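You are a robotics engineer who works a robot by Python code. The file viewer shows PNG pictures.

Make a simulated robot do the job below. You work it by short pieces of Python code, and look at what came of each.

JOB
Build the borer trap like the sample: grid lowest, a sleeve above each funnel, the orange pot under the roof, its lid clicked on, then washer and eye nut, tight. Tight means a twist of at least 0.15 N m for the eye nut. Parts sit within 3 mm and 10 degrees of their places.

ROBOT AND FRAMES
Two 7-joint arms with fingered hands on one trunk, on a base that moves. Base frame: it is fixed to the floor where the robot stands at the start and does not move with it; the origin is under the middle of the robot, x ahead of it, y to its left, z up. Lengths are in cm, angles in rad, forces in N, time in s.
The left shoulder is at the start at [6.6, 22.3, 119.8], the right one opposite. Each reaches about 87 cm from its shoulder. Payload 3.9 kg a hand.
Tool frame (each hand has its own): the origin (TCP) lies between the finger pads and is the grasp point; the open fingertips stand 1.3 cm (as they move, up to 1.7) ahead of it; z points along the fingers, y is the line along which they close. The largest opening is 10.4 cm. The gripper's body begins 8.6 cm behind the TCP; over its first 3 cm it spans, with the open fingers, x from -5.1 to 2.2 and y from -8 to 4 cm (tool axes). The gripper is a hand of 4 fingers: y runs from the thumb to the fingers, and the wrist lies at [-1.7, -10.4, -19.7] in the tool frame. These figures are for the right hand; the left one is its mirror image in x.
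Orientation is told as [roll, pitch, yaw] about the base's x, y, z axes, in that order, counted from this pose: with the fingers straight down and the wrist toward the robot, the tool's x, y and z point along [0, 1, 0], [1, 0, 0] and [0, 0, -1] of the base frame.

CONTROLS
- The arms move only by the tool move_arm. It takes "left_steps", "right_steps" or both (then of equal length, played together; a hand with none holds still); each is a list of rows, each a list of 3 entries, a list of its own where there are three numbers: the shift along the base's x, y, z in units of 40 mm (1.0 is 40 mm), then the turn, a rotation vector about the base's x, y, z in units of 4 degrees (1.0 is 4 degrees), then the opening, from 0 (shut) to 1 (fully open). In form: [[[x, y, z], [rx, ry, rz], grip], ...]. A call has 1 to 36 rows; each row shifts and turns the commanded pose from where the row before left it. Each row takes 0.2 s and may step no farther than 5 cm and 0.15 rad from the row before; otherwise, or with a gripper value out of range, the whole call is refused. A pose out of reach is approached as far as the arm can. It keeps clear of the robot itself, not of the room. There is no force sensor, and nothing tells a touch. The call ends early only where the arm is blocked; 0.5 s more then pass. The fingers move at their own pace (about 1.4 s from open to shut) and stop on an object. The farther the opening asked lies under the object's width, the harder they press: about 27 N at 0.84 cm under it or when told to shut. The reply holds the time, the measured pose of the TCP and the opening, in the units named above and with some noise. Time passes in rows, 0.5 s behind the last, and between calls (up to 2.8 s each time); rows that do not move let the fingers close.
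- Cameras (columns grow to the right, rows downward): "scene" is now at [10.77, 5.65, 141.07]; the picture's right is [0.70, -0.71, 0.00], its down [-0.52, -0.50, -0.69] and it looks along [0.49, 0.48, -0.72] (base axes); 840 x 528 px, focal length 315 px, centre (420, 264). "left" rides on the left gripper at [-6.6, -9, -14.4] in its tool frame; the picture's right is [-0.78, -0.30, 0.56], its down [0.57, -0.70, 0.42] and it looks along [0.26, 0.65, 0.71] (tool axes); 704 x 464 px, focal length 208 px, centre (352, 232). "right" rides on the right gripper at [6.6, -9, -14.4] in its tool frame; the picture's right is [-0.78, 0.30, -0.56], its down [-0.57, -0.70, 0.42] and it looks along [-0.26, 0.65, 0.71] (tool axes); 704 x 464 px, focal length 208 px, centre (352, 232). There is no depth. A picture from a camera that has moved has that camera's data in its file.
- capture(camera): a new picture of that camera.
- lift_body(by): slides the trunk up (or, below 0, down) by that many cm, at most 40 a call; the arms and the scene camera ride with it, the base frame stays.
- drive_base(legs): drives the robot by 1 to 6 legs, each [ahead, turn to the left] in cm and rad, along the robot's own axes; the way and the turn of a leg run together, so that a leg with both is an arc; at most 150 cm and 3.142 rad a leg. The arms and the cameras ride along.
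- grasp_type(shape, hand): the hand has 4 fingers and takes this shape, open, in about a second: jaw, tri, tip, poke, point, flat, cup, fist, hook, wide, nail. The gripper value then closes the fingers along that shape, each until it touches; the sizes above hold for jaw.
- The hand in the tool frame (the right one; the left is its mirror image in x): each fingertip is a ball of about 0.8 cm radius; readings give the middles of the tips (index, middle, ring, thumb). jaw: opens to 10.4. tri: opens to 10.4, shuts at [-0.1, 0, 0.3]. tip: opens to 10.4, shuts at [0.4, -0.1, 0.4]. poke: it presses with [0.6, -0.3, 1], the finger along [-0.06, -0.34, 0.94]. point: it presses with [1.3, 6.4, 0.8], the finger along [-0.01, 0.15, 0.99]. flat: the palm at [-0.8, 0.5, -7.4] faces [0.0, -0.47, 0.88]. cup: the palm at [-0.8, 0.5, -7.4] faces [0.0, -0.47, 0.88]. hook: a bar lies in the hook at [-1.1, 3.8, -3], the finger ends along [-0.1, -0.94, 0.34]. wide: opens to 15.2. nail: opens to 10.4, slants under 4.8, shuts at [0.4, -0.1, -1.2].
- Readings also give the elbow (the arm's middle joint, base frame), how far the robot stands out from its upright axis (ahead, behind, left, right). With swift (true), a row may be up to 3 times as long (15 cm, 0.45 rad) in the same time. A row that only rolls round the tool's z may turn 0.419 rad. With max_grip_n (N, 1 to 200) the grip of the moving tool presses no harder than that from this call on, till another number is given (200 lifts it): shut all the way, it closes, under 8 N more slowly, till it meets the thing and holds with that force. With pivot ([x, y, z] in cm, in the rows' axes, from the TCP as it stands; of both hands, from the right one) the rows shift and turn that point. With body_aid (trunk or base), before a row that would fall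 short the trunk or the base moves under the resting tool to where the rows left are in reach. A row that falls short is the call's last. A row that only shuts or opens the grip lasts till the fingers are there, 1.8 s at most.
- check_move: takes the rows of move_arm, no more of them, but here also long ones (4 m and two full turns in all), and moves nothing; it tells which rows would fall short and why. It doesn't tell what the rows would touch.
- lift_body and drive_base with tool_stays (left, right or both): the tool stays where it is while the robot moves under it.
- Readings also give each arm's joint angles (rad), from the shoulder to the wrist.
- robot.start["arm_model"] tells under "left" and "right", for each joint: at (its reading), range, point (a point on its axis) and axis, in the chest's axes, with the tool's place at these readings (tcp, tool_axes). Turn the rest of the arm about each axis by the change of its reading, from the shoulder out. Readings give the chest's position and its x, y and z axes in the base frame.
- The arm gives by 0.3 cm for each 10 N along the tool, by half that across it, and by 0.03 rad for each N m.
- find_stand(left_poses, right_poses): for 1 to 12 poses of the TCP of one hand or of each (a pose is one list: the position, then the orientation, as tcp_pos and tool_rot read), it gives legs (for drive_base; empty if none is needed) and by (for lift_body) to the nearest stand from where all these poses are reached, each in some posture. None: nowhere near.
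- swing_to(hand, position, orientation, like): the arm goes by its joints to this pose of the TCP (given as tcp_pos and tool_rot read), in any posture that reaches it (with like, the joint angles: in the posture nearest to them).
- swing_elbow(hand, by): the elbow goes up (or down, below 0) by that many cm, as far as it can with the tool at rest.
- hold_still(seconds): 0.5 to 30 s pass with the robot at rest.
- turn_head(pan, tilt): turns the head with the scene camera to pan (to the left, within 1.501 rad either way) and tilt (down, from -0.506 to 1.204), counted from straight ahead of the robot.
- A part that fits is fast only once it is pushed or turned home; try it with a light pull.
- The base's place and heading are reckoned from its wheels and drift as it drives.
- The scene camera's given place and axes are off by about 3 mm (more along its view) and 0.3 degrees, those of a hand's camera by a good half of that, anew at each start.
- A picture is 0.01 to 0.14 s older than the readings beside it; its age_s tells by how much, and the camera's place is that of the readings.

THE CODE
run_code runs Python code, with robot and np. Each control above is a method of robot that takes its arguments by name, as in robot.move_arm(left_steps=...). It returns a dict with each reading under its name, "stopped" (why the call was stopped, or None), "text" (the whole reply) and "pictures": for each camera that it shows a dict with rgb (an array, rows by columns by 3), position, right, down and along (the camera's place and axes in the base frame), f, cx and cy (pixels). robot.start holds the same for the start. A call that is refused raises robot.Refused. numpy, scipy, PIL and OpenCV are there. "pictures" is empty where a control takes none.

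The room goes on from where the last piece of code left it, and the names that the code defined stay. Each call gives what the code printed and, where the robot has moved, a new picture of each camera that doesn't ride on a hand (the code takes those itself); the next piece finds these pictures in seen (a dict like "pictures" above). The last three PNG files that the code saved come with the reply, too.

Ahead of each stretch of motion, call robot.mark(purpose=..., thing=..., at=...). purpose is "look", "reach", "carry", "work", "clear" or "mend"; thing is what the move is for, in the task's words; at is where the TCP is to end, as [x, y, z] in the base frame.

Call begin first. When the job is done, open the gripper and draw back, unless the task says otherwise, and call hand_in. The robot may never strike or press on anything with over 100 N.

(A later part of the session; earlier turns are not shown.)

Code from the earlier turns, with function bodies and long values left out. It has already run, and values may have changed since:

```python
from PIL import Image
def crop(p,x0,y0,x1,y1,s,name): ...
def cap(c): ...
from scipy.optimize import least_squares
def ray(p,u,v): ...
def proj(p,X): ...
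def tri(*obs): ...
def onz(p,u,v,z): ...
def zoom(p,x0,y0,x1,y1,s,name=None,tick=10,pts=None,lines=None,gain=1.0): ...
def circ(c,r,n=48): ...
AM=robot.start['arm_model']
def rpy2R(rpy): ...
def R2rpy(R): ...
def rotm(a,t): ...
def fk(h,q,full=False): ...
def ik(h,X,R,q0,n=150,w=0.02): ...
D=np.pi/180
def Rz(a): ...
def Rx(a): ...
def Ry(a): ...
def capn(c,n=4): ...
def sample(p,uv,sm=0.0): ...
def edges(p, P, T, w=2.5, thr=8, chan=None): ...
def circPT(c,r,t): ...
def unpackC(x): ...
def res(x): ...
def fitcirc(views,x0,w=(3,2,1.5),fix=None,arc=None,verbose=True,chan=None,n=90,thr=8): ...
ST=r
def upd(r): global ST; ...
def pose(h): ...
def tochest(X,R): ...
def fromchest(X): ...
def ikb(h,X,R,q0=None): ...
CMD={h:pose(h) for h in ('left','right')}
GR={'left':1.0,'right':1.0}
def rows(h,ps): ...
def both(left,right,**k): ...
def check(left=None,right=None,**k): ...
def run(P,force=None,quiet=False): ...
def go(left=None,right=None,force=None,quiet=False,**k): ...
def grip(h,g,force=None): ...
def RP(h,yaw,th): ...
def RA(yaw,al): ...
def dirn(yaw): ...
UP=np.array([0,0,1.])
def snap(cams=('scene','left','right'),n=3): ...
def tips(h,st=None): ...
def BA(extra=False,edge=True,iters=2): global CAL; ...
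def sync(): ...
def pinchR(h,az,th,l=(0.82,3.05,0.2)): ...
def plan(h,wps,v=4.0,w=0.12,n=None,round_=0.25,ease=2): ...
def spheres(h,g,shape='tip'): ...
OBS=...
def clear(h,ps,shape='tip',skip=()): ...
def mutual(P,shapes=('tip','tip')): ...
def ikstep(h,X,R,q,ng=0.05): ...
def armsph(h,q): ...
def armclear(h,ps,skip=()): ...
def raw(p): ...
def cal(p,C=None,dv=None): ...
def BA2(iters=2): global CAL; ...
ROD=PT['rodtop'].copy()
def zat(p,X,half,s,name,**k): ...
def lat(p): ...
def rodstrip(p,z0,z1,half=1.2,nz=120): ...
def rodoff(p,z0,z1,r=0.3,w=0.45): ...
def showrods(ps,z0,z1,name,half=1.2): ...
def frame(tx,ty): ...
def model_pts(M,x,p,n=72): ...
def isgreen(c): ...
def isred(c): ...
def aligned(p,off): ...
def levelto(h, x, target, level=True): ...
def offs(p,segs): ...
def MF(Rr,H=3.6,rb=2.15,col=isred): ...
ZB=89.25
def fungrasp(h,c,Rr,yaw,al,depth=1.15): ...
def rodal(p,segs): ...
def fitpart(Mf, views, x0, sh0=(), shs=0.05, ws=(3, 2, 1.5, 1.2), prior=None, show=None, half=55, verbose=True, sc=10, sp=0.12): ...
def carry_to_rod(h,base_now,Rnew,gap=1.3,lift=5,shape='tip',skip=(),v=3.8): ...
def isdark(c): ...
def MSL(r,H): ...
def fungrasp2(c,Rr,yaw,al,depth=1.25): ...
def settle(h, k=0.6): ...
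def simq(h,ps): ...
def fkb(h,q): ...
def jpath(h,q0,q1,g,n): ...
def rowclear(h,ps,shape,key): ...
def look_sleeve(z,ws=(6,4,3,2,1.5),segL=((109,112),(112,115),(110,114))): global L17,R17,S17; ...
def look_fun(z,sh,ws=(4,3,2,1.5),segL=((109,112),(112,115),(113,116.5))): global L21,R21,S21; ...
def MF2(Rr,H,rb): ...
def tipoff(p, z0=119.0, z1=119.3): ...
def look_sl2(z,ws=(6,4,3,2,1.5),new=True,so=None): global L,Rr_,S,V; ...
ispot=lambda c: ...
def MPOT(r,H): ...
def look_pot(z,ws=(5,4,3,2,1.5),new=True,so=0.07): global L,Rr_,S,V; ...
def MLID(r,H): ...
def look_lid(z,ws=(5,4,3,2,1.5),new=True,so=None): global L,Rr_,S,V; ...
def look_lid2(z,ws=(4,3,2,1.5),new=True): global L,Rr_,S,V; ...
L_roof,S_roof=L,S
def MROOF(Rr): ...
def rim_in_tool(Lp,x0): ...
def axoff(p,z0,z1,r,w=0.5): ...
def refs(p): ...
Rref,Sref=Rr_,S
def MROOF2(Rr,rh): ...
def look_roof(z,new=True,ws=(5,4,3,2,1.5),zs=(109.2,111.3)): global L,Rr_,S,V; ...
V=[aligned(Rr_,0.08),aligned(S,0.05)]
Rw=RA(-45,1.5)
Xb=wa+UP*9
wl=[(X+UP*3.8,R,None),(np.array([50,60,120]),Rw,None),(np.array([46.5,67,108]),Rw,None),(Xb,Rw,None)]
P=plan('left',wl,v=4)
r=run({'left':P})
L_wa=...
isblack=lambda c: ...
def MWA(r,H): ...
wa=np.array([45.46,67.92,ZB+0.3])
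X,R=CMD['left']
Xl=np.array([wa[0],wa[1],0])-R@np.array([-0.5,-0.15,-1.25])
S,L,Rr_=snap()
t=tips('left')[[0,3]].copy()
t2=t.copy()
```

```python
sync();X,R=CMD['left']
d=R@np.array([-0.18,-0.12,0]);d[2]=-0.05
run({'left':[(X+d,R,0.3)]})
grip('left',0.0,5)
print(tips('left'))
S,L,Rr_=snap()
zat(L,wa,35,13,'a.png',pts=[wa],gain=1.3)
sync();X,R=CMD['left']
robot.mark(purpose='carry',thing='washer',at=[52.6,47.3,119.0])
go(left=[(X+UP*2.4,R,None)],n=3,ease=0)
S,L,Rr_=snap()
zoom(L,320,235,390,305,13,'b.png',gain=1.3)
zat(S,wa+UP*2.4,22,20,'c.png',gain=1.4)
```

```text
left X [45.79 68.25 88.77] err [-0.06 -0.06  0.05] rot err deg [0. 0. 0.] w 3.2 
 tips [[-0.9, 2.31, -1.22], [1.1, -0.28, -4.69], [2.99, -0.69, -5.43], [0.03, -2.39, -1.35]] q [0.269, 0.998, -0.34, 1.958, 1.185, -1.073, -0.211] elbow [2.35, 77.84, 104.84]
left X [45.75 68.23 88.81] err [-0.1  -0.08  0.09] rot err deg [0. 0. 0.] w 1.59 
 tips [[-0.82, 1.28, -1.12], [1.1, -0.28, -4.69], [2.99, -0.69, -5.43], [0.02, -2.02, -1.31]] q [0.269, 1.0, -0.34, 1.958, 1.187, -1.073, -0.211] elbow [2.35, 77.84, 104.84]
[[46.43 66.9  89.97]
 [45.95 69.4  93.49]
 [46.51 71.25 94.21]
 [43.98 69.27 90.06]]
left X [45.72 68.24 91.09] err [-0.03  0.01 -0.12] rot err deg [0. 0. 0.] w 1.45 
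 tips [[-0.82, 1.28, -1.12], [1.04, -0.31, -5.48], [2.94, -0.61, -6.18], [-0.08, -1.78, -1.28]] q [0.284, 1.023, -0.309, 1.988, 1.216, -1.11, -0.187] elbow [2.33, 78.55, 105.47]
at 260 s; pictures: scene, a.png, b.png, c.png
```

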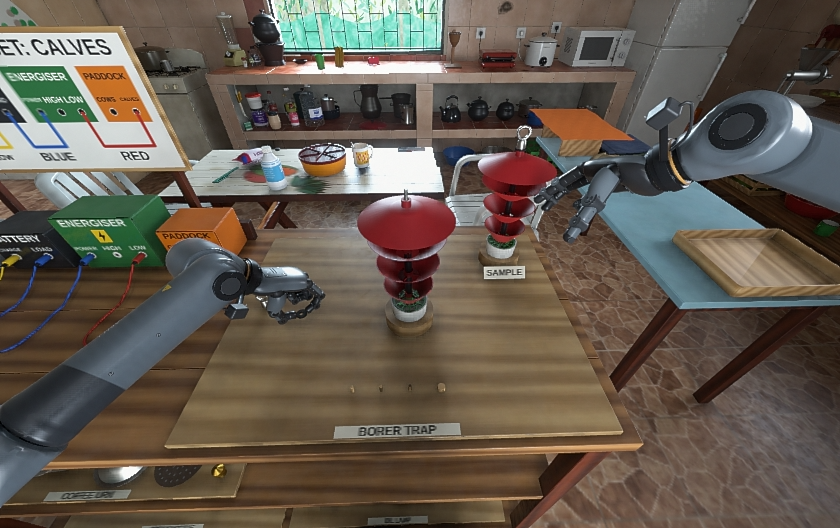

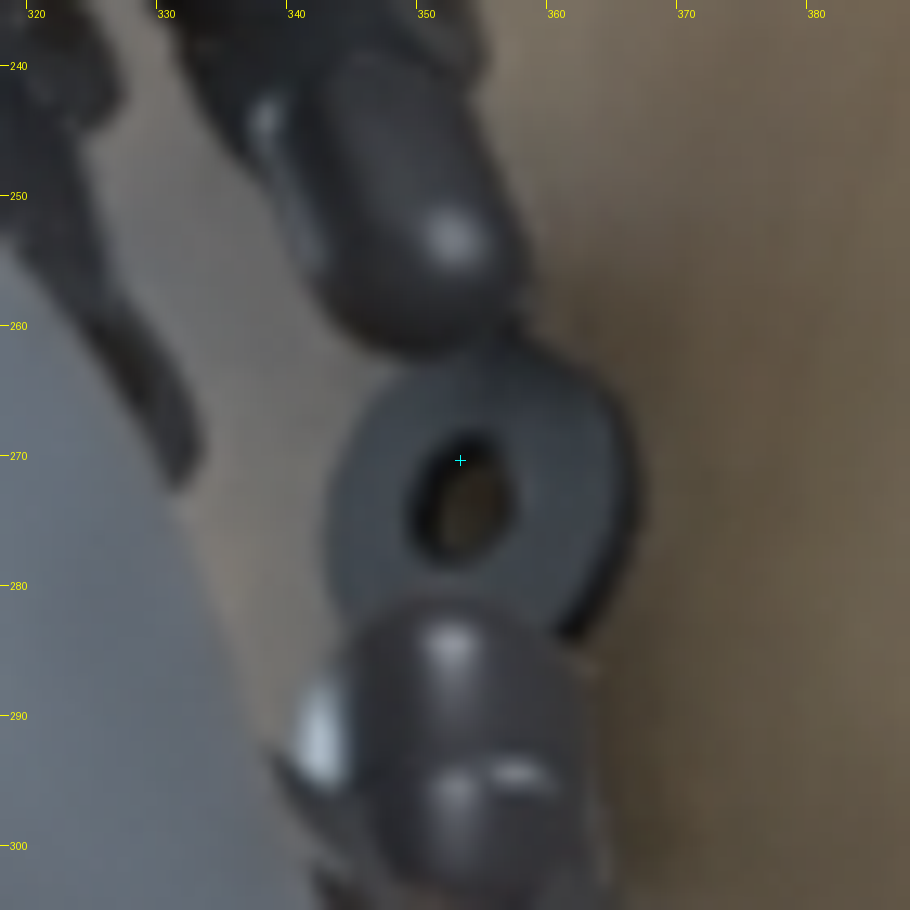

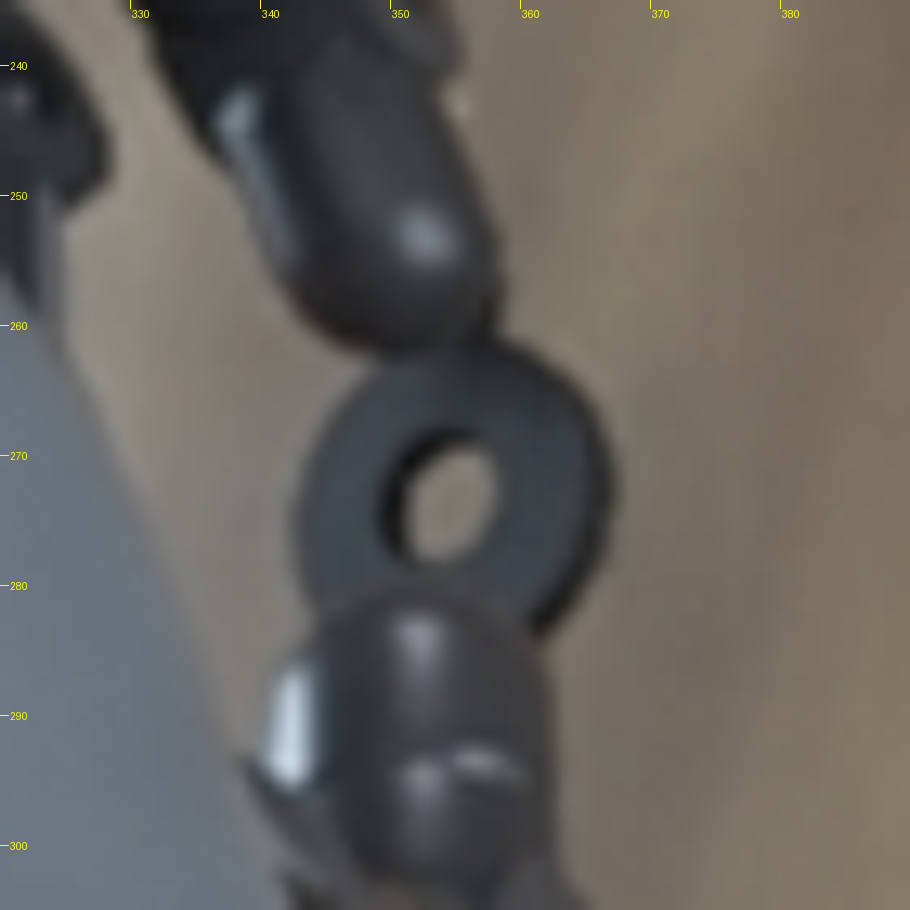

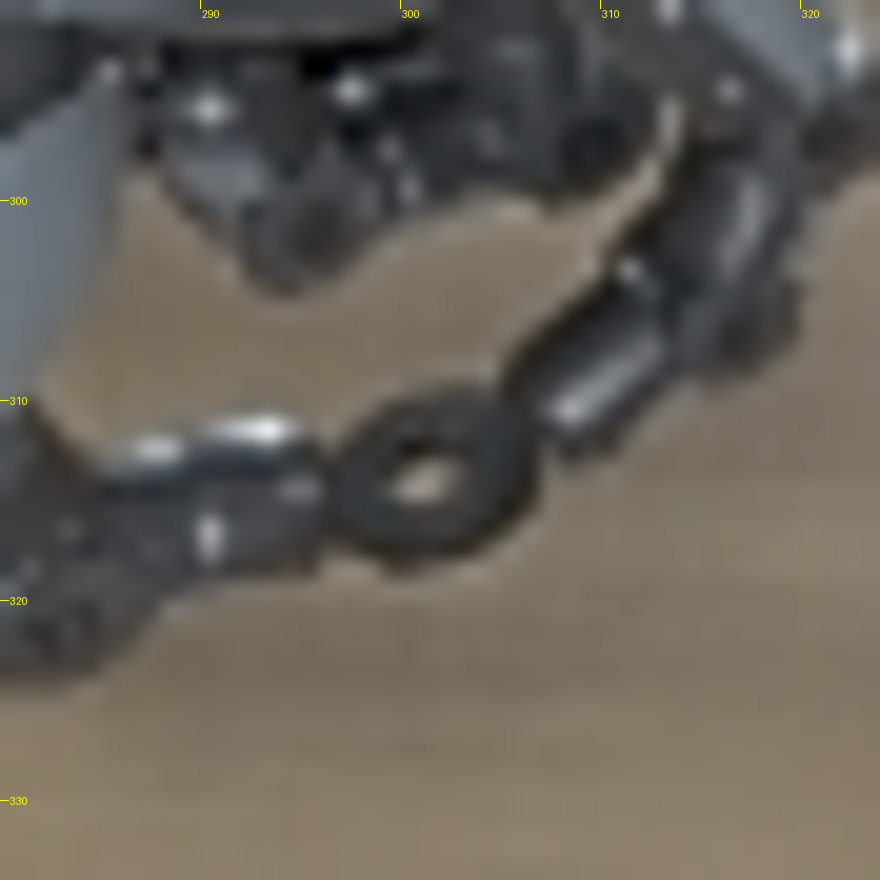

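```python
sync();X,R=CMD['left']
cw=onz(L,353.6,273.2,X[2]+0.44+0.33);bw=R.T@(cw-UP*0.33-X);print(bw)
Xt=ROD+UP*0.9-Rw@bw
wl=[(X+np.array([0.5,-1,14]),R,None),(np.array([48,61,119.5]),Rw,None),(Xt+[-1.2,3.5,0.8],Rw,None),(Xt,Rw,None)]
P={'left':plan('left',wl,v=3.4,ease=3)}
clear('left',P['left'],'nail');rowclear('left',P['left'],'nail','roof');armclear('left',P['left'])
run(P)
def look_wa(z,new=True):
    global S,L,Rr_,V
    if new: S,L,Rr_=snap()
    print([ (axoff(p,118.1,119.1,0.26),axoff(p,116.7,117.6,0.8)) for p in (L,Rr_,S)])
    showrods([L,Rr_,S],115,123,'b.png',half=2.0)
    zat(L,ROD+UP*0.3,28,16,'a.png',gain=1.3,tick=5)
    zat(Rr_,ROD+UP*0.3,36,12,'c.png',gain=1.3,tick=5)
look_wa(120.3)
```

```text
[-0.29 -0.27 -0.45]
left clearance {'rod': (-0.6, 14.0, 0.0), 'hub': (0.6, 15.0, 0.0), 'board': (1.5, 0.0, 0.0), 'roof2': (1.8, 15.0, 0.0), 'pot': (2.4, 15.0, 0.0), 'roof': (3.1, 15.0, 0.0), 'nut': (5.5, 0.0, 18.0), 'sl3': (5.8, 15.0, 0.0)}
roof [16.1 15.1 13.3 11.1  9.4  8.2  6.7  5.4  5.1  5.   3.7  3.4  3.7  3.6  3.2  3.1]
left arm clearance {} q [ 1.27  0.84 -0.62  1.9   1.35 -1.51  0.43] margin 0.45 elbow [ 21.83  73.59 119.86]
left X [ 52.54  47.13 119.72] err [-0.04 -0.01 -0.12] rot err deg [-0.12  0.02  0.13] w 1.44 
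 tips [[-0.82, 1.28, -1.12], [1.09, -0.17, -5.54], [2.97, -0.48, -6.29], [-0.08, -1.78, -1.28]] q [1.225, 0.784, -0.56, 1.901, 1.3, -1.562, 0.424] elbow [22.6, 72.69, 118.32]
[(0.19, -0.4), (0.285, 0.23), (0.1, 0.07)]
at 264 s; pictures: scene, b.png, a.png, c.png
```

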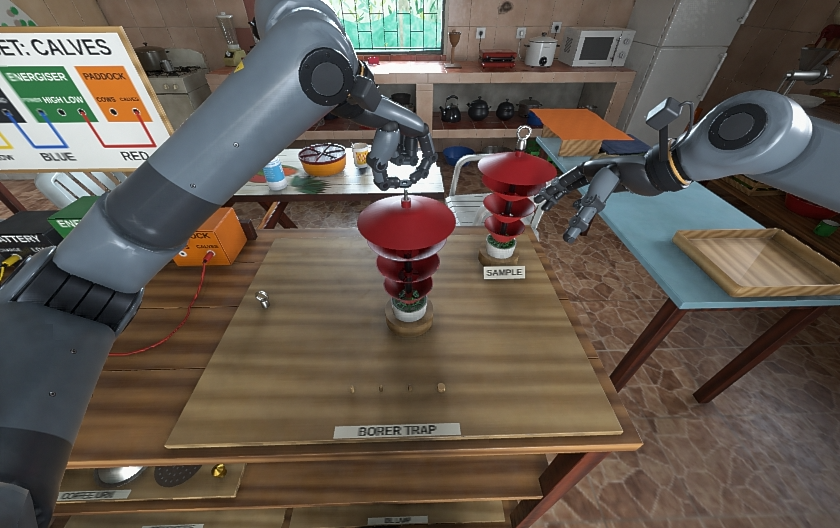

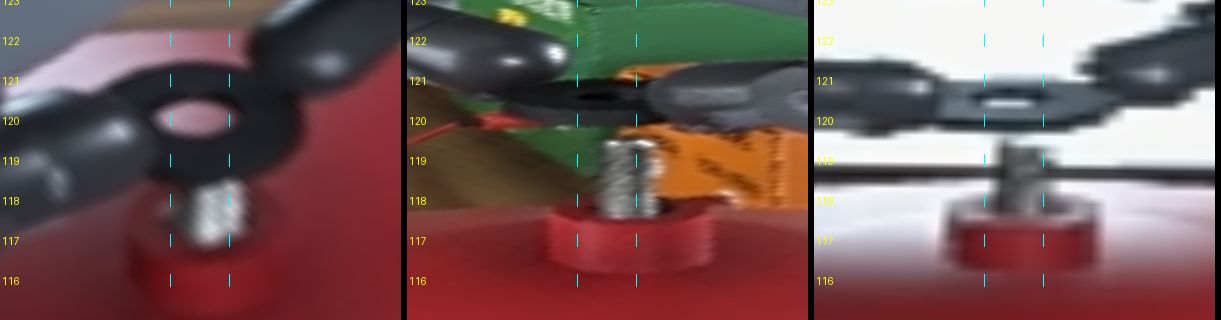

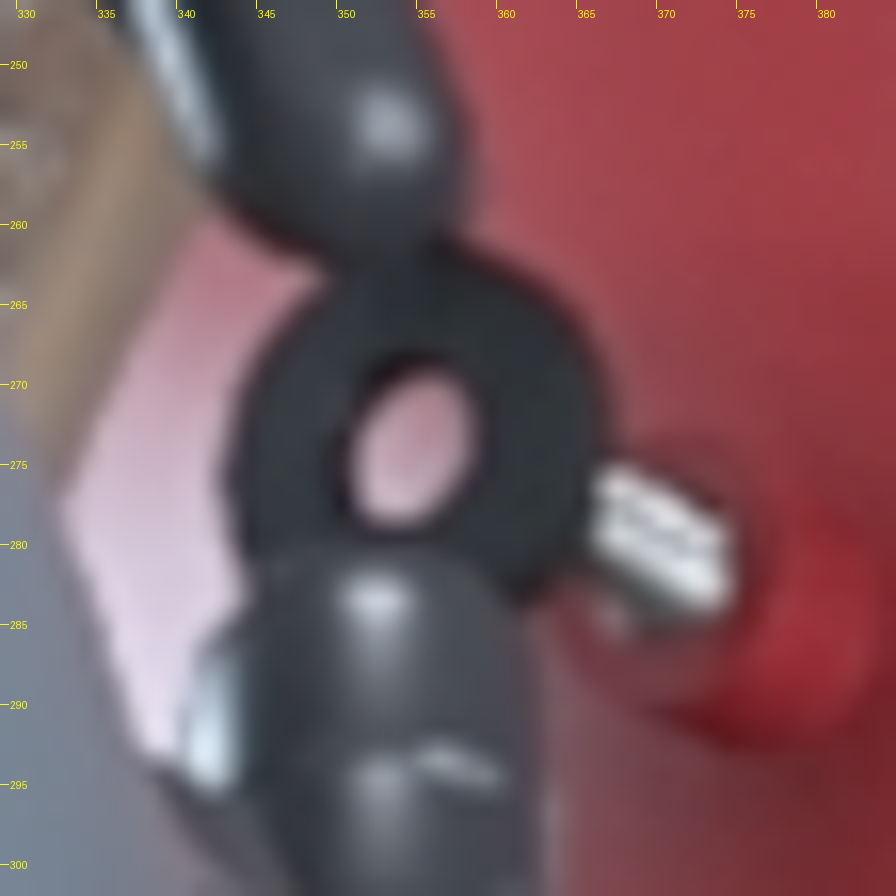

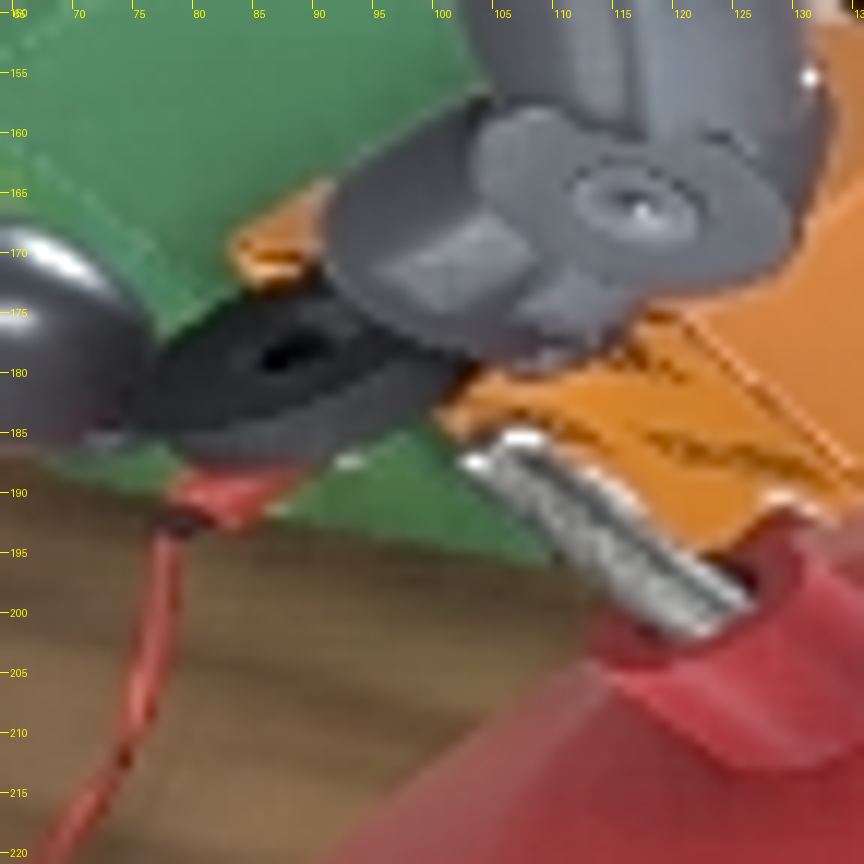

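```python
def solve_lat(ps,offs):
    A=np.array([lat(p)[:2] for p in ps]);d,res,*_=np.linalg.lstsq(A,np.array(offs),rcond=None);print(A.round(2).tolist(),d,'res',A@d-offs);return np.r_[d,0]
off=solve_lat([L,Rr_,S],[-0.2,-0.23,-0.16])
sync();X,R=CMD['left']
go(left=[(X-off-UP*0.5,R,None)],n=3)
look_wa(119.7)
```

```text
[[0.09, -1.0], [1.0, -0.01], [0.32, -0.95]] [-0.22  0.14] res [ 0.04  0.01 -0.04]
left X [ 52.79  46.97 119.44] err [ 0.03 -0.02  0.22] rot err deg [0. 0. 0.] w 1.44 
 tips [[-0.82, 1.28, -1.12], [1.09, -0.17, -5.54], [2.97, -0.48, -6.29], [-0.08, -1.78, -1.28]] q [1.22, 0.778, -0.565, 1.899, 1.292, -1.553, 0.422] elbow [22.7, 72.99, 118.4]
[(0.23, 0.1), (0.29, 0.23), (0.08, 0.05)]
at 264 s; pictures: scene, b.png, a.png, c.png
```

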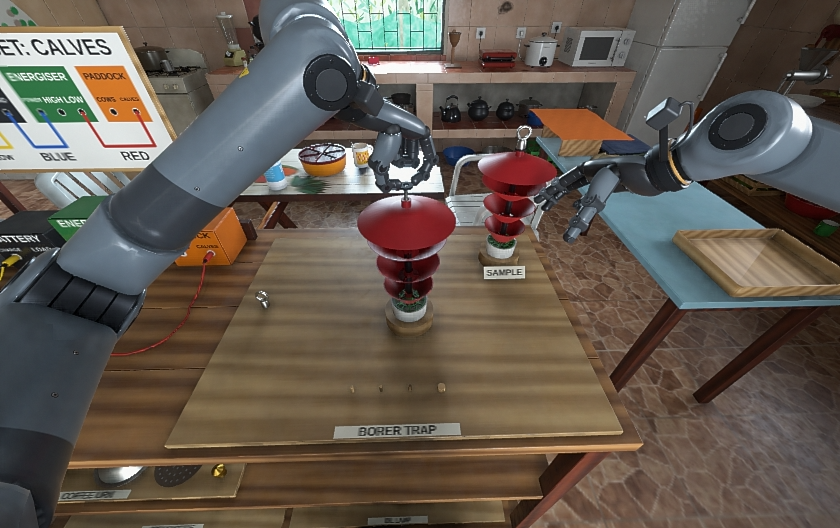

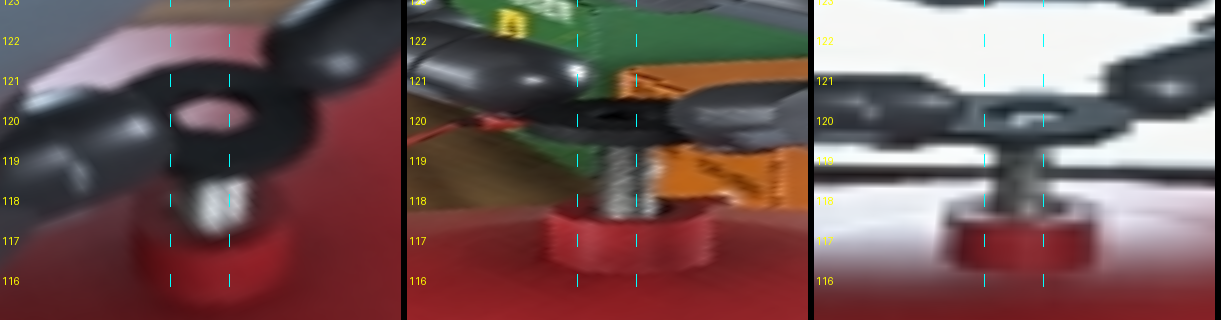

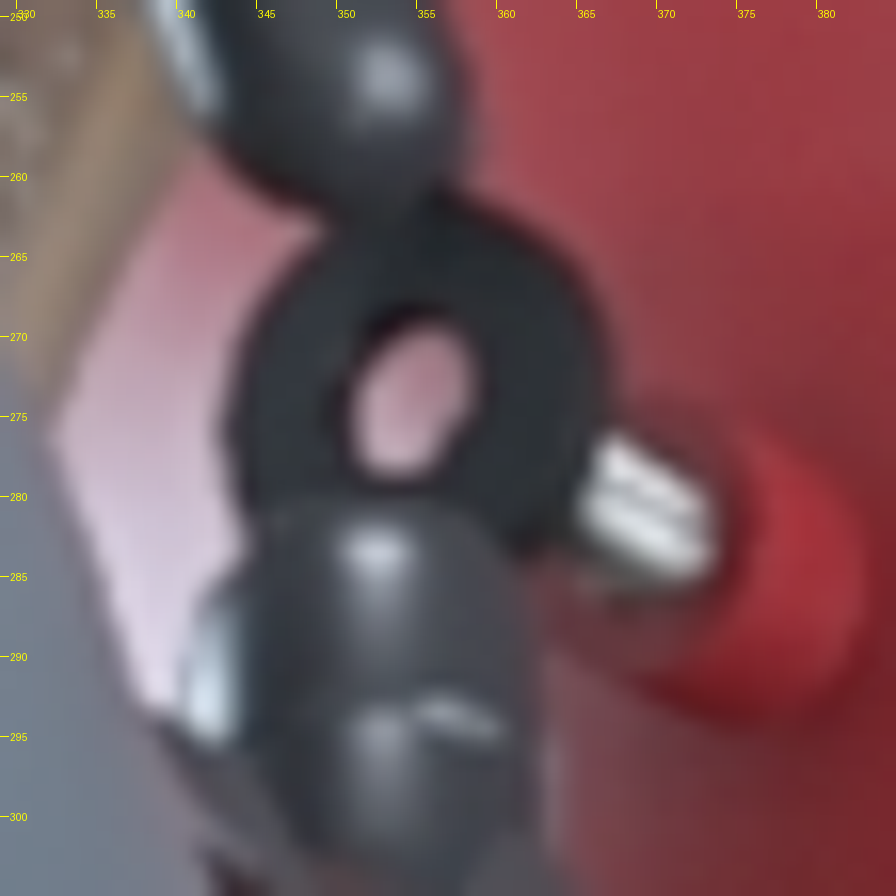

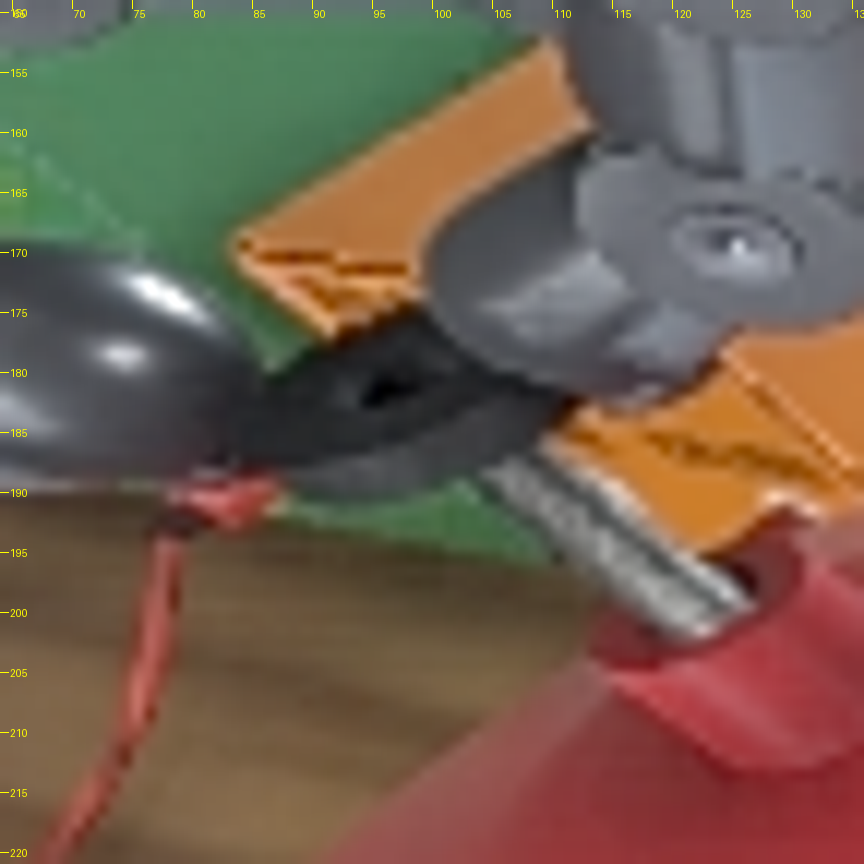

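```python
sync();X,R=CMD['left']
go(left=[(X+np.array([0.02,0,-1.85]),R,None)],v=0.4,ease=1)
look_wa(117.9)
```

```text
left X [ 52.69  47.12 117.54] err [-0.12  0.15 -0.05] rot err deg [0. 0. 0.] w 1.44 
 tips [[-0.82, 1.28, -1.12], [1.09, -0.17, -5.54], [2.97, -0.48, -6.29], [-0.08, -1.78, -1.28]] q [1.178, 0.782, -0.581, 1.925, 1.264, -1.527, 0.424] elbow [22.0, 73.09, 117.18]
[(0.21, 0.405), (0.24, 0.23), (-0.45, 0.04)]
at 266 s; pictures: scene, b.png, a.png, c.png
```

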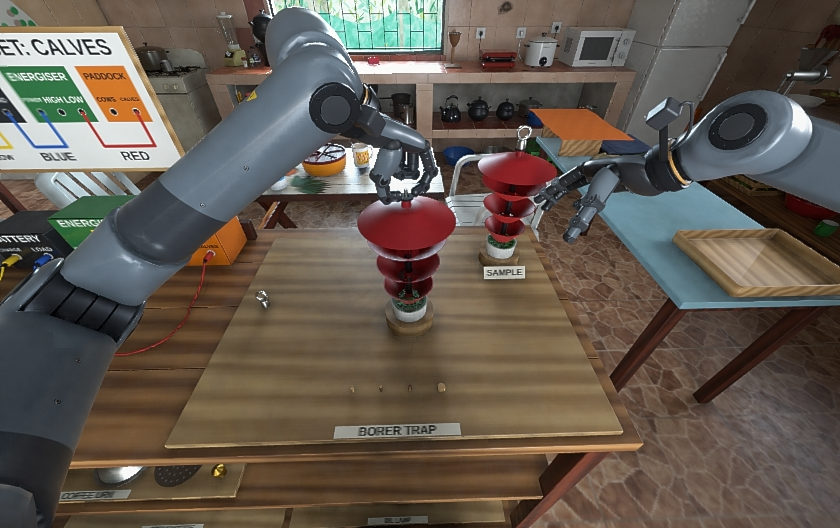

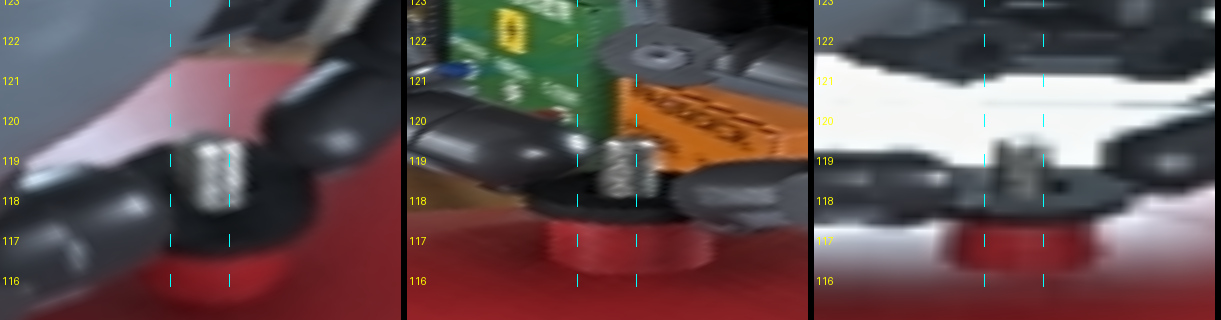

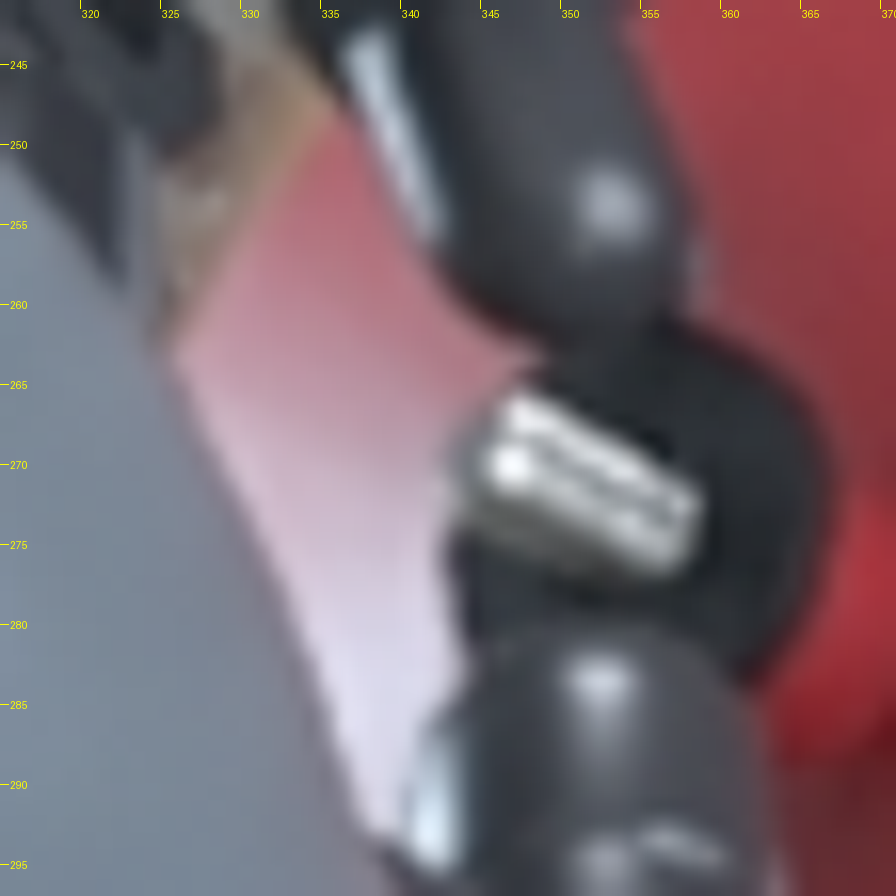

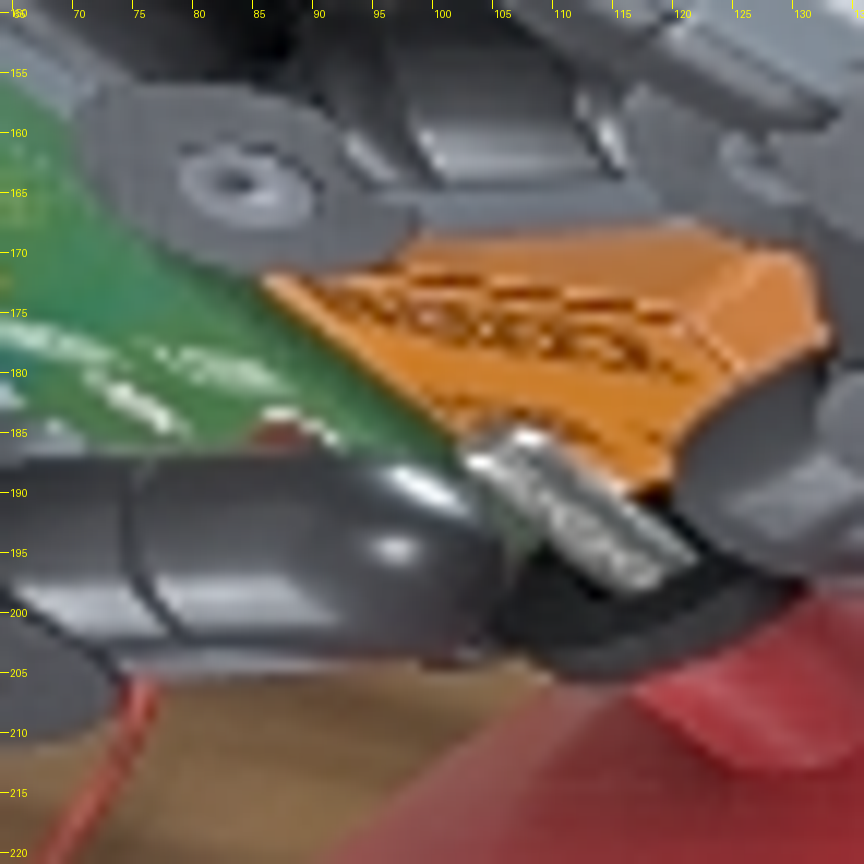

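```python
sync();X,R=CMD['left']
go(left=[(X-UP*0.1,R,None)],n=1,quiet=True)
robot.mark(purpose='clear',thing='washer',at=(X+UP*3).tolist())
grip('left',0.32)
S,L,Rr_=snap()
showrods([L,Rr_,S],115,123,'b.png',half=2.0)
# the sample's nut, straightened
ROD0=ROD.copy()
sm,e=tri((Rr_,385.2,91.5),(S,524.5,133.0));print(sm,e)
zat(Rr_,sm-UP*1.5,35,13,'a.png',tick=5)
c,e=tri((L_wa,270.5,377),(Sref,261.8,296.3));print('ring centre',c,e)
print(onz(L_wa,296,375.8,ZB),onz(Sref,266,305.5,ZB))
```

```text
left X [ 52.67  47.07 117.35] err [-0.02 -0.05 -0.09] rot err deg [0. 0. 0.] w 3.43 
 tips [[-0.9, 2.4, -1.21], [1.15, -0.42, -4.66], [3.07, -0.75, -5.61], [-0.11, -2.63, -1.29]] q [1.176, 0.782, -0.583, 1.925, 1.262, -1.525, 0.422] elbow [22.01, 73.07, 117.16]
[ 76.95  30.7  121.42] [array([-0.1,  1.7]), array([ 0.1, -0.9])]
ring centre [46.57 78.37 92.68] [array([ 0.7, -0.4]), array([-0.2, -0.2])]
[47.23 79.03 89.25] [46.85 78.76 89.25]
at 268 s; pictures: scene, b.png, a.png
```

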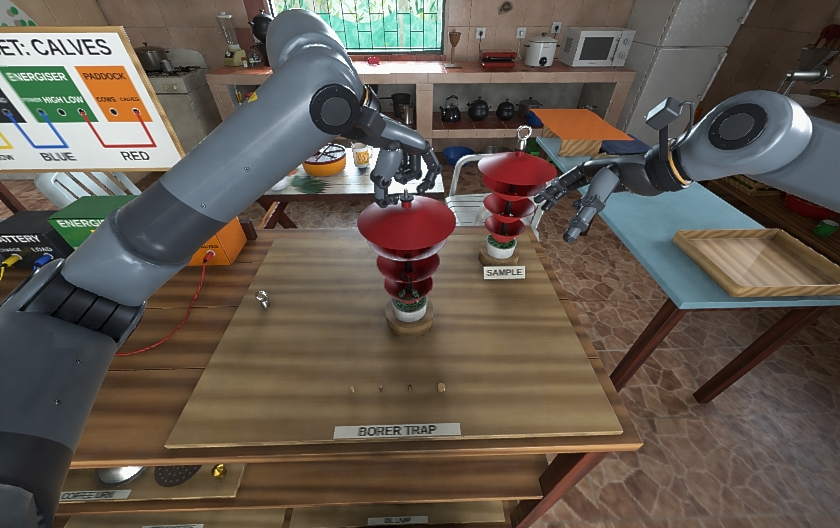

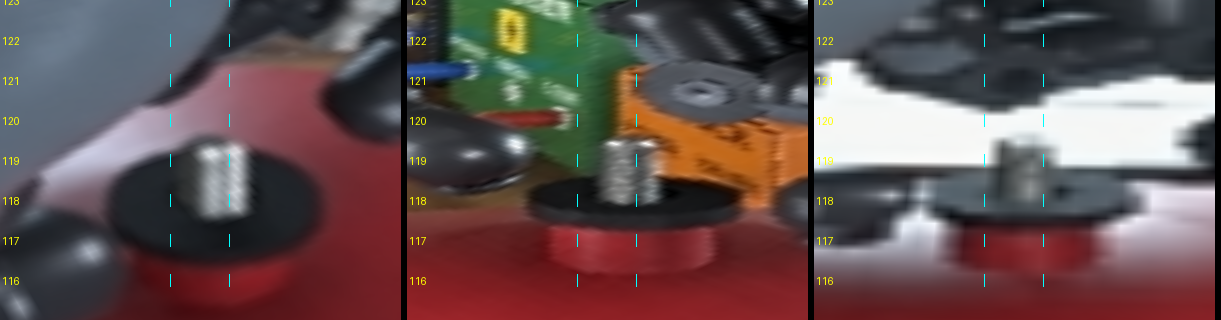

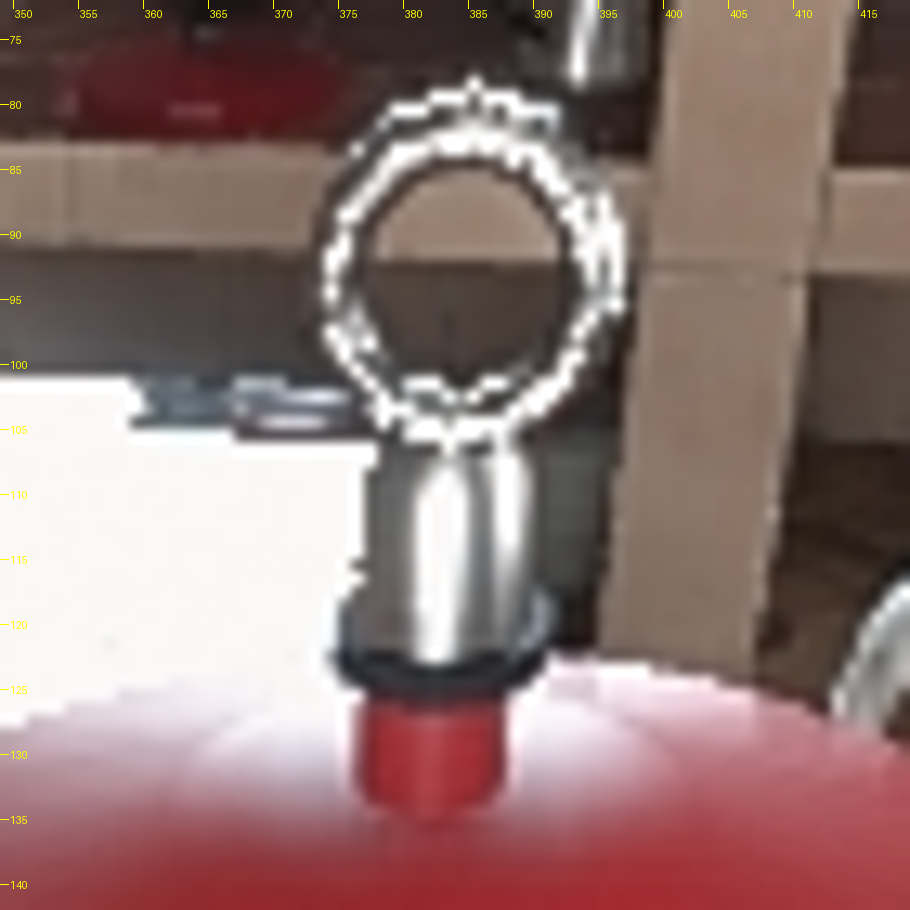

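```python
def nutlines(b,phi,rb=0.88,rt=0.8,Hb=1.85,Hc=3.35,Rm=1.35,rw=0.28,Fm=np.eye(3)):
    e=np.array([np.cos(phi),np.sin(phi),0]);t=np.linspace(0,2*np.pi,49)
    ring=lambda r:(UP*Hc+r*(np.outer(np.cos(t),e)+np.outer(np.sin(t),UP)))
    Ls=[circ([0,0,0],rb),circ([0,0,Hb],rt),ring(Rm-rw),ring(Rm+rw)]
    return [np.array(b)+l@Fm.T for l in Ls]
# outline points read off the left picture (outer and inner outline of the ring, outline of the body)
outer=np.array([[278,357.2],[285,360.5],[287.3,367],[282,385.3],[273,393.8],[263.5,397.8],[255,395.2],[252.3,387],[253.8,377],[259.5,367],[266,361.5]])
inner=np.array([[277,365],[280.3,368],[279.3,376],[272.5,384.5],[265,389],[261.2,387],[261,380],[264.5,373.3],[271,367]])
body=np.array([[290,365],[299,364],[303.5,366.5],[305.6,373],[305,380],[302,386],[298,387.8],[290,388],[284,387.8]])
def ring_res(p,pts,b,phi,Hc,Rm,rw,Fm=np.eye(3)):
    e=np.array([np.cos(phi),np.sin(phi),0]);t=np.linspace(0,2*np.pi,240)
    C=b+(UP*Hc+Rm*(np.outer(np.cos(t),e)+np.outer(np.sin(t),UP)))@Fm.T;out=[]
    for u,v in pts:
        o,d=ray(p,u,v);d=d/np.linalg.norm(d);out.append(np.linalg.norm(np.cross(C-o,d),axis=1).min()-rw)
    return np.array(out)
def body_res(p,pts,b,rb,rt,Hb,Fm=np.eye(3)):
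    out=[];h=np.linspace(0,1,60)
    for u,v in pts:
        o,d=ray(p,u,v);o=Fm.T@(o-b);d=Fm.T@d;Q=o+np.outer((h*Hb-o[2])/d[2],d);out.append((np.hypot(Q[:,0],Q[:,1])-(rb+(rt-rb)*h)).min())
    return np.array(out)
sin_=np.array([[258,294.5],[261,294.3],[265.2,297.5],[264.8,299],[261,297.8],[258.5,296.2]])
sout=np.array([[255,293.5],[262,289.9],[268.3,294.5],[255.3,297.5],[259,300.8]])
def rs(y):
    b=np.array([y[0],y[1],ZB]);q=dict(Sref);q['cx']=q['cx']+y[8];q['cy']=q['cy']+y[9]
    return np.r_[ring_res(L_wa,np.r_[outer,inner],b,*y[2:6]),body_res(L_wa,body,b,y[6],y[7],1.85),0.5*ring_res(q,np.r_[sin_,sout],b,*y[2:6]),y[8:]*0.05]
s=least_squares(rs,[46.5,78.3,np.pi/2,3.35,1.35,0.28,0.88,0.8,0,0],loss='soft_l1',f_scale=0.05);y=s.x;print(y,y[2]/D,np.abs(s.fun).mean())
nb=np.array([y[0],y[1],ZB]);NUT=dict(rb=y[6],rt=y[7],Hc=y[3],Rm=y[4],rw=y[5])
zoom(L_wa,240,345,315,410,13,'b.png',gain=1.2,tick=5,lines=nutlines(nb,y[2],**NUT))
zat(Sref,[46.4,78.3,92],18,24,'c.png',gain=1.2,tick=5,lines=nutlines(nb,y[2],**NUT))
zoom(L_roof,520,395,600,464,12,'a.png',gain=1.3,lines=nutlines(nb,y[2],**NUT))
```

```text
[47.   78.8   1.88  2.99  1.17  0.29  0.89  0.76  0.08  0.39] 107.74561467479052 0.023243056749393545
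at 268 s; pictures: b.png, c.png, a.png
```

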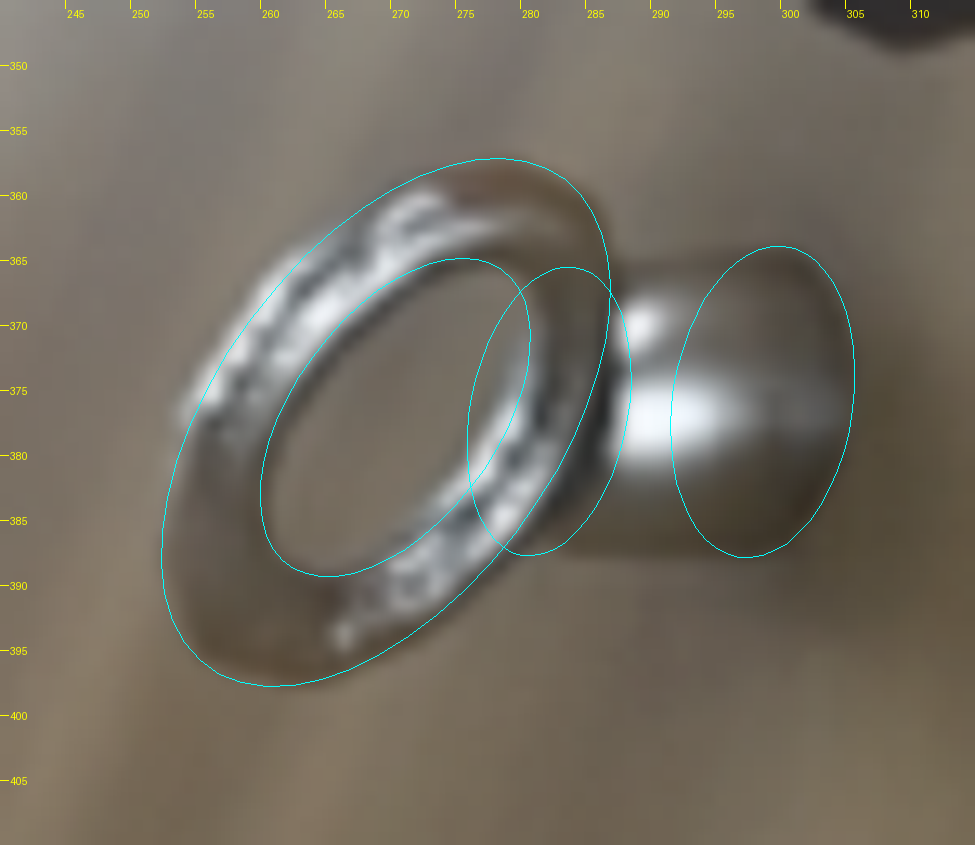

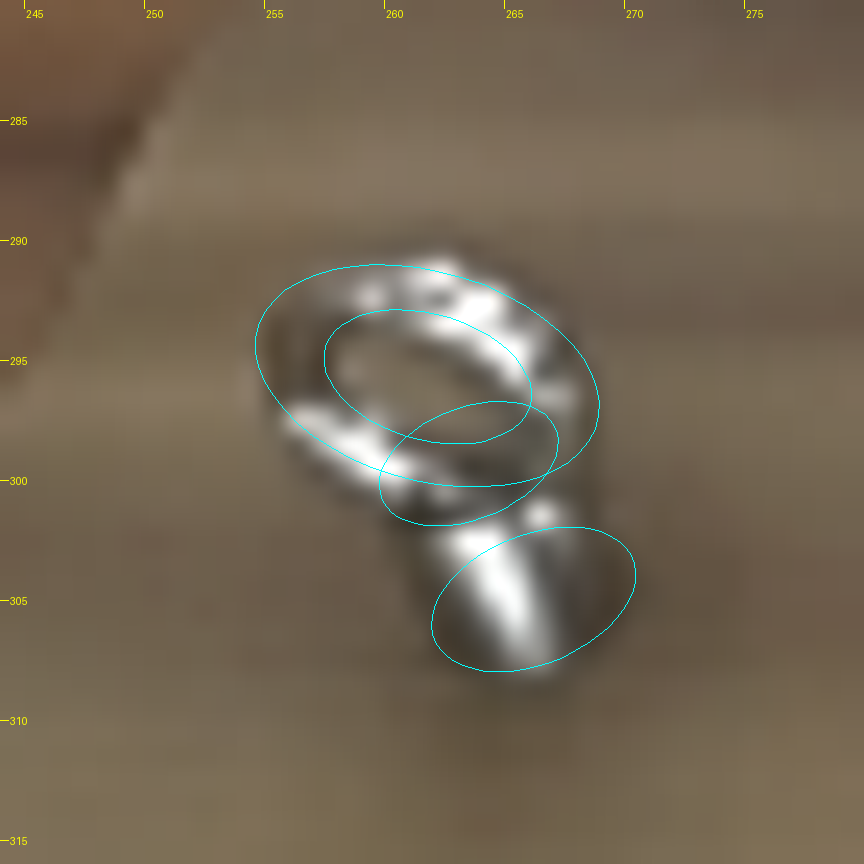

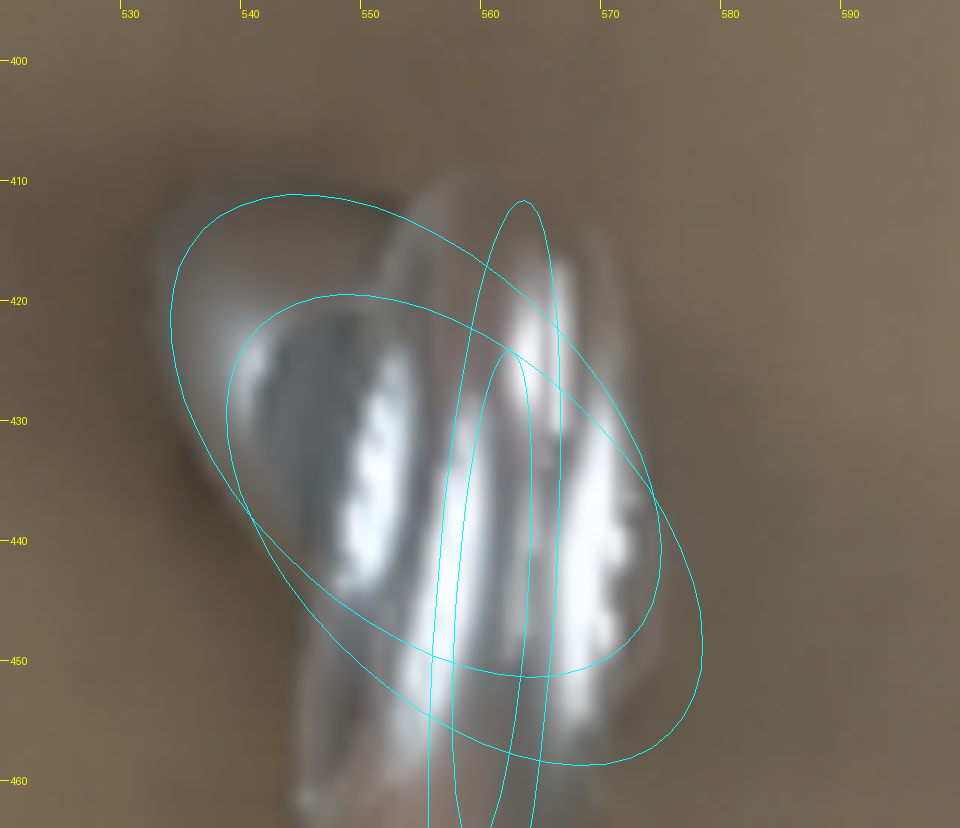

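```python
OBS['nut']=(46.95,78.75,1.5,89,93.8)
sync();X,R=CMD['left']
Xr=np.array([*ROD[:2],120.5])
for seq in (np.arange(-45,106,15),np.arange(-45,-211,-15)):
    q=np.array(ST['left_joint angles']);rg=np.array(AM['left']['range'])
    for yw in seq:
        q=ikstep('left',Xr,RA(yw,1.5),q);C,rr=armsph('left',q)
        Xf,Rf=fkb('left',q)
        Sr=spheres('right',1.0,'tri');Cr=CMD['right'][0]+Sr[:,:3]@CMD['right'][1].T
        Sl=spheres('left',0.1,'tri');Cl=Xr+Sl[:,:3]@RA(yw,1.5).T
        dm=(np.linalg.norm(Cl[:,None]-Cr[None],axis=2)-Sl[:,3][:,None]-Sr[:,3][None]).min()
        print(yw,q.round(2),'err',np.linalg.norm(Xf-Xr).round(2),'margin',np.minimum(q-rg[:,0],rg[:,1]-q).min().round(2),'elbow',C[0].round(0),'to right hand',dm.round(1))
def yawrows(y0,y1,step=10):
    n=int(abs(y1-y0)/step);return [[[0,0,0],[0,0,float(np.sign(y1-y0)*step/4)],0.32] for i in range(n)]
print(robot.check_move(left_steps=[[[0,0,0.8],[0,0,0],0.32]]+yawrows(-45,105))['text'][:700])
print(robot.check_move(left_steps=[[[0,0,0.8],[0,0,0],0.32]]+yawrows(-45,-205))['text'][:700])
```

```text
-45 [ 1.25  0.79 -0.56  1.9   1.32 -1.57  0.43] err 0.0 margin 0.44 elbow [ 22.  73. 119.] to right hand 20.1
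-30 [ 1.28  0.8  -0.63  1.95  1.19 -1.62  0.72] err 0.0 margin 0.39 elbow [ 23.  73. 120.] to right hand 20.5
-15 [ 1.34  0.8  -0.71  1.97  1.1  -1.72  0.99] err 0.0 margin 0.29 elbow [ 23.  72. 121.] to right hand 19.2
0 [ 1.4   0.77 -0.79  1.96  1.04 -1.84  1.25] err 0.0 margin 0.17 elbow [ 24.  71. 122.] to right hand 16.2
15 [ 1.47  0.72 -0.86  1.91  1.02 -1.98  1.5 ] err 0.0 margin 0.03 elbow [ 25.  69. 124.] to right hand 13.7
30 [ 1.64  0.74 -1.03  1.84  1.16 -2.01  1.79] err 0.34 margin 0.0 elbow [ 25.  68. 128.] to right hand 12.2
45 [ 1.84  0.73 -1.24  1.75  1.37 -2.01  2.06] err 0.33 margin 0.0 elbow [ 25.  66. 133.] to right hand 12.0
60 [ 2.01  0.68 -1.43  1.62  1.58 -2.01  2.28] err 0.25 margin 0.0 elbow [ 24.  63. 136.] to right hand 12.0
75 [ 2.14  0.59 -1.6   1.46  1.8  -2.01  2.46] err 0.26 margin 0.0 elbow [ 24.  59. 139.] to right hand 11.5
90 [ 2.24  0.47 -1.77  1.27  2.03 -2.01  2.59] err 0.43 margin 0.0 elbow [ 24.  55. 140.] to right hand 11.5
105 [ 2.31  0.33 -1.96  1.05  2.28 -2.01  2.69] err 1.08 margin 0.0 elbow [ 24.  51. 140.] to right hand 12.6
-45 [ 1.25  0.79 -0.56  1.9   1.32 -1.57  0.43] err 0.0 margin 0.44 elbow [ 22.  73. 119.] to right hand 20.1
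-60 [ 1.25  0.77 -0.52  1.81  1.47 -1.55  0.14] err 0.0 margin 0.45 elbow [ 23.  73. 119.] to right hand 20.0
-75 [ 1.27  0.74 -0.5   1.7   1.62 -1.59 -0.15] err 0.0 margin 0.42 elbow [ 23.  72. 119.] to right hand 20.2
-90 [ 1.32  0.69 -0.49  1.55  1.75 -1.67 -0.42] err 0.0 margin 0.34 elbow [ 25.  70. 120.] to right hand 20.0
-105 [ 1.38  0.63 -0.5   1.39  1.86 -1.79 -0.68] err 0.0 margin 0.22 elbow [ 26.  69. 121.] to right hand 19.5
-120 [ 1.46  0.56 -0.52  1.22  1.93 -1.92 -0.93] err 0.0 margin 0.08 elbow [ 27.  66. 123.] to right hand 19.2
-135 [ 1.58  0.52 -0.64  1.02  2.04 -2.01 -1.21] err 0.51 margin 0.0 elbow [ 28.  64. 126.] to right hand 19.3
-150 [ 1.77  0.47 -0.93  0.78  2.23 -2.01 -1.55] err 2.47 margin 0.0 elbow [ 28.  61. 130.] to right hand 19.7
-165 [ 1.86  0.26 -0.77  0.43  1.92 -2.01 -1.91] err 7.69 margin 0.0 elbow [ 29.  54. 131.] to right hand 19.8
-180 [ 1.87  0.21 -0.71  0.43  1.71 -2.01 -2.19] err 9.39 margin 0.0 elbow [ 29.  52. 131.] to right hand 20.3
-195 [ 1.91  0.18 -0.81  0.43  1.66 -2.01 -2.49] err 10.48 margin 0.0 elbow [ 29.  51. 131.] to right hand 21.0
-210 [ 1.92  0.2  -0.98  0.56  1.67 -2.01 -2.77] err 11.04 margin 0.0 elbow [ 29.  52. 131.] to right hand 19.8
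every row is in reach
left fingertips at the last pose, as now bent (base frame): [[52.4, 49.5, 121.9], [52.1, 46.0, 125.3], [50.6, 44.8, 126.1], [54.2, 44.8, 121.9]]
left hand would fall short: row 12, 13, 14, 15, 16, 17 (row 12: joint 5, 6 at its end (1 is at the shoulder); short by 0.1 cm and 0.087 rad; the last pose is in reach with the trunk moved by 15.0 cm; with body_aid the robot looks for a place from which the rows are in reach)
left fingertips at the last pose, as now bent (base frame): [[50.6, 48.3, 121.9], [53.1, 45.9, 125.3], [53.1, 43.9, 126.1], [55.4, 46.7, 121.9]]
at 268 s; pictures: scene
```

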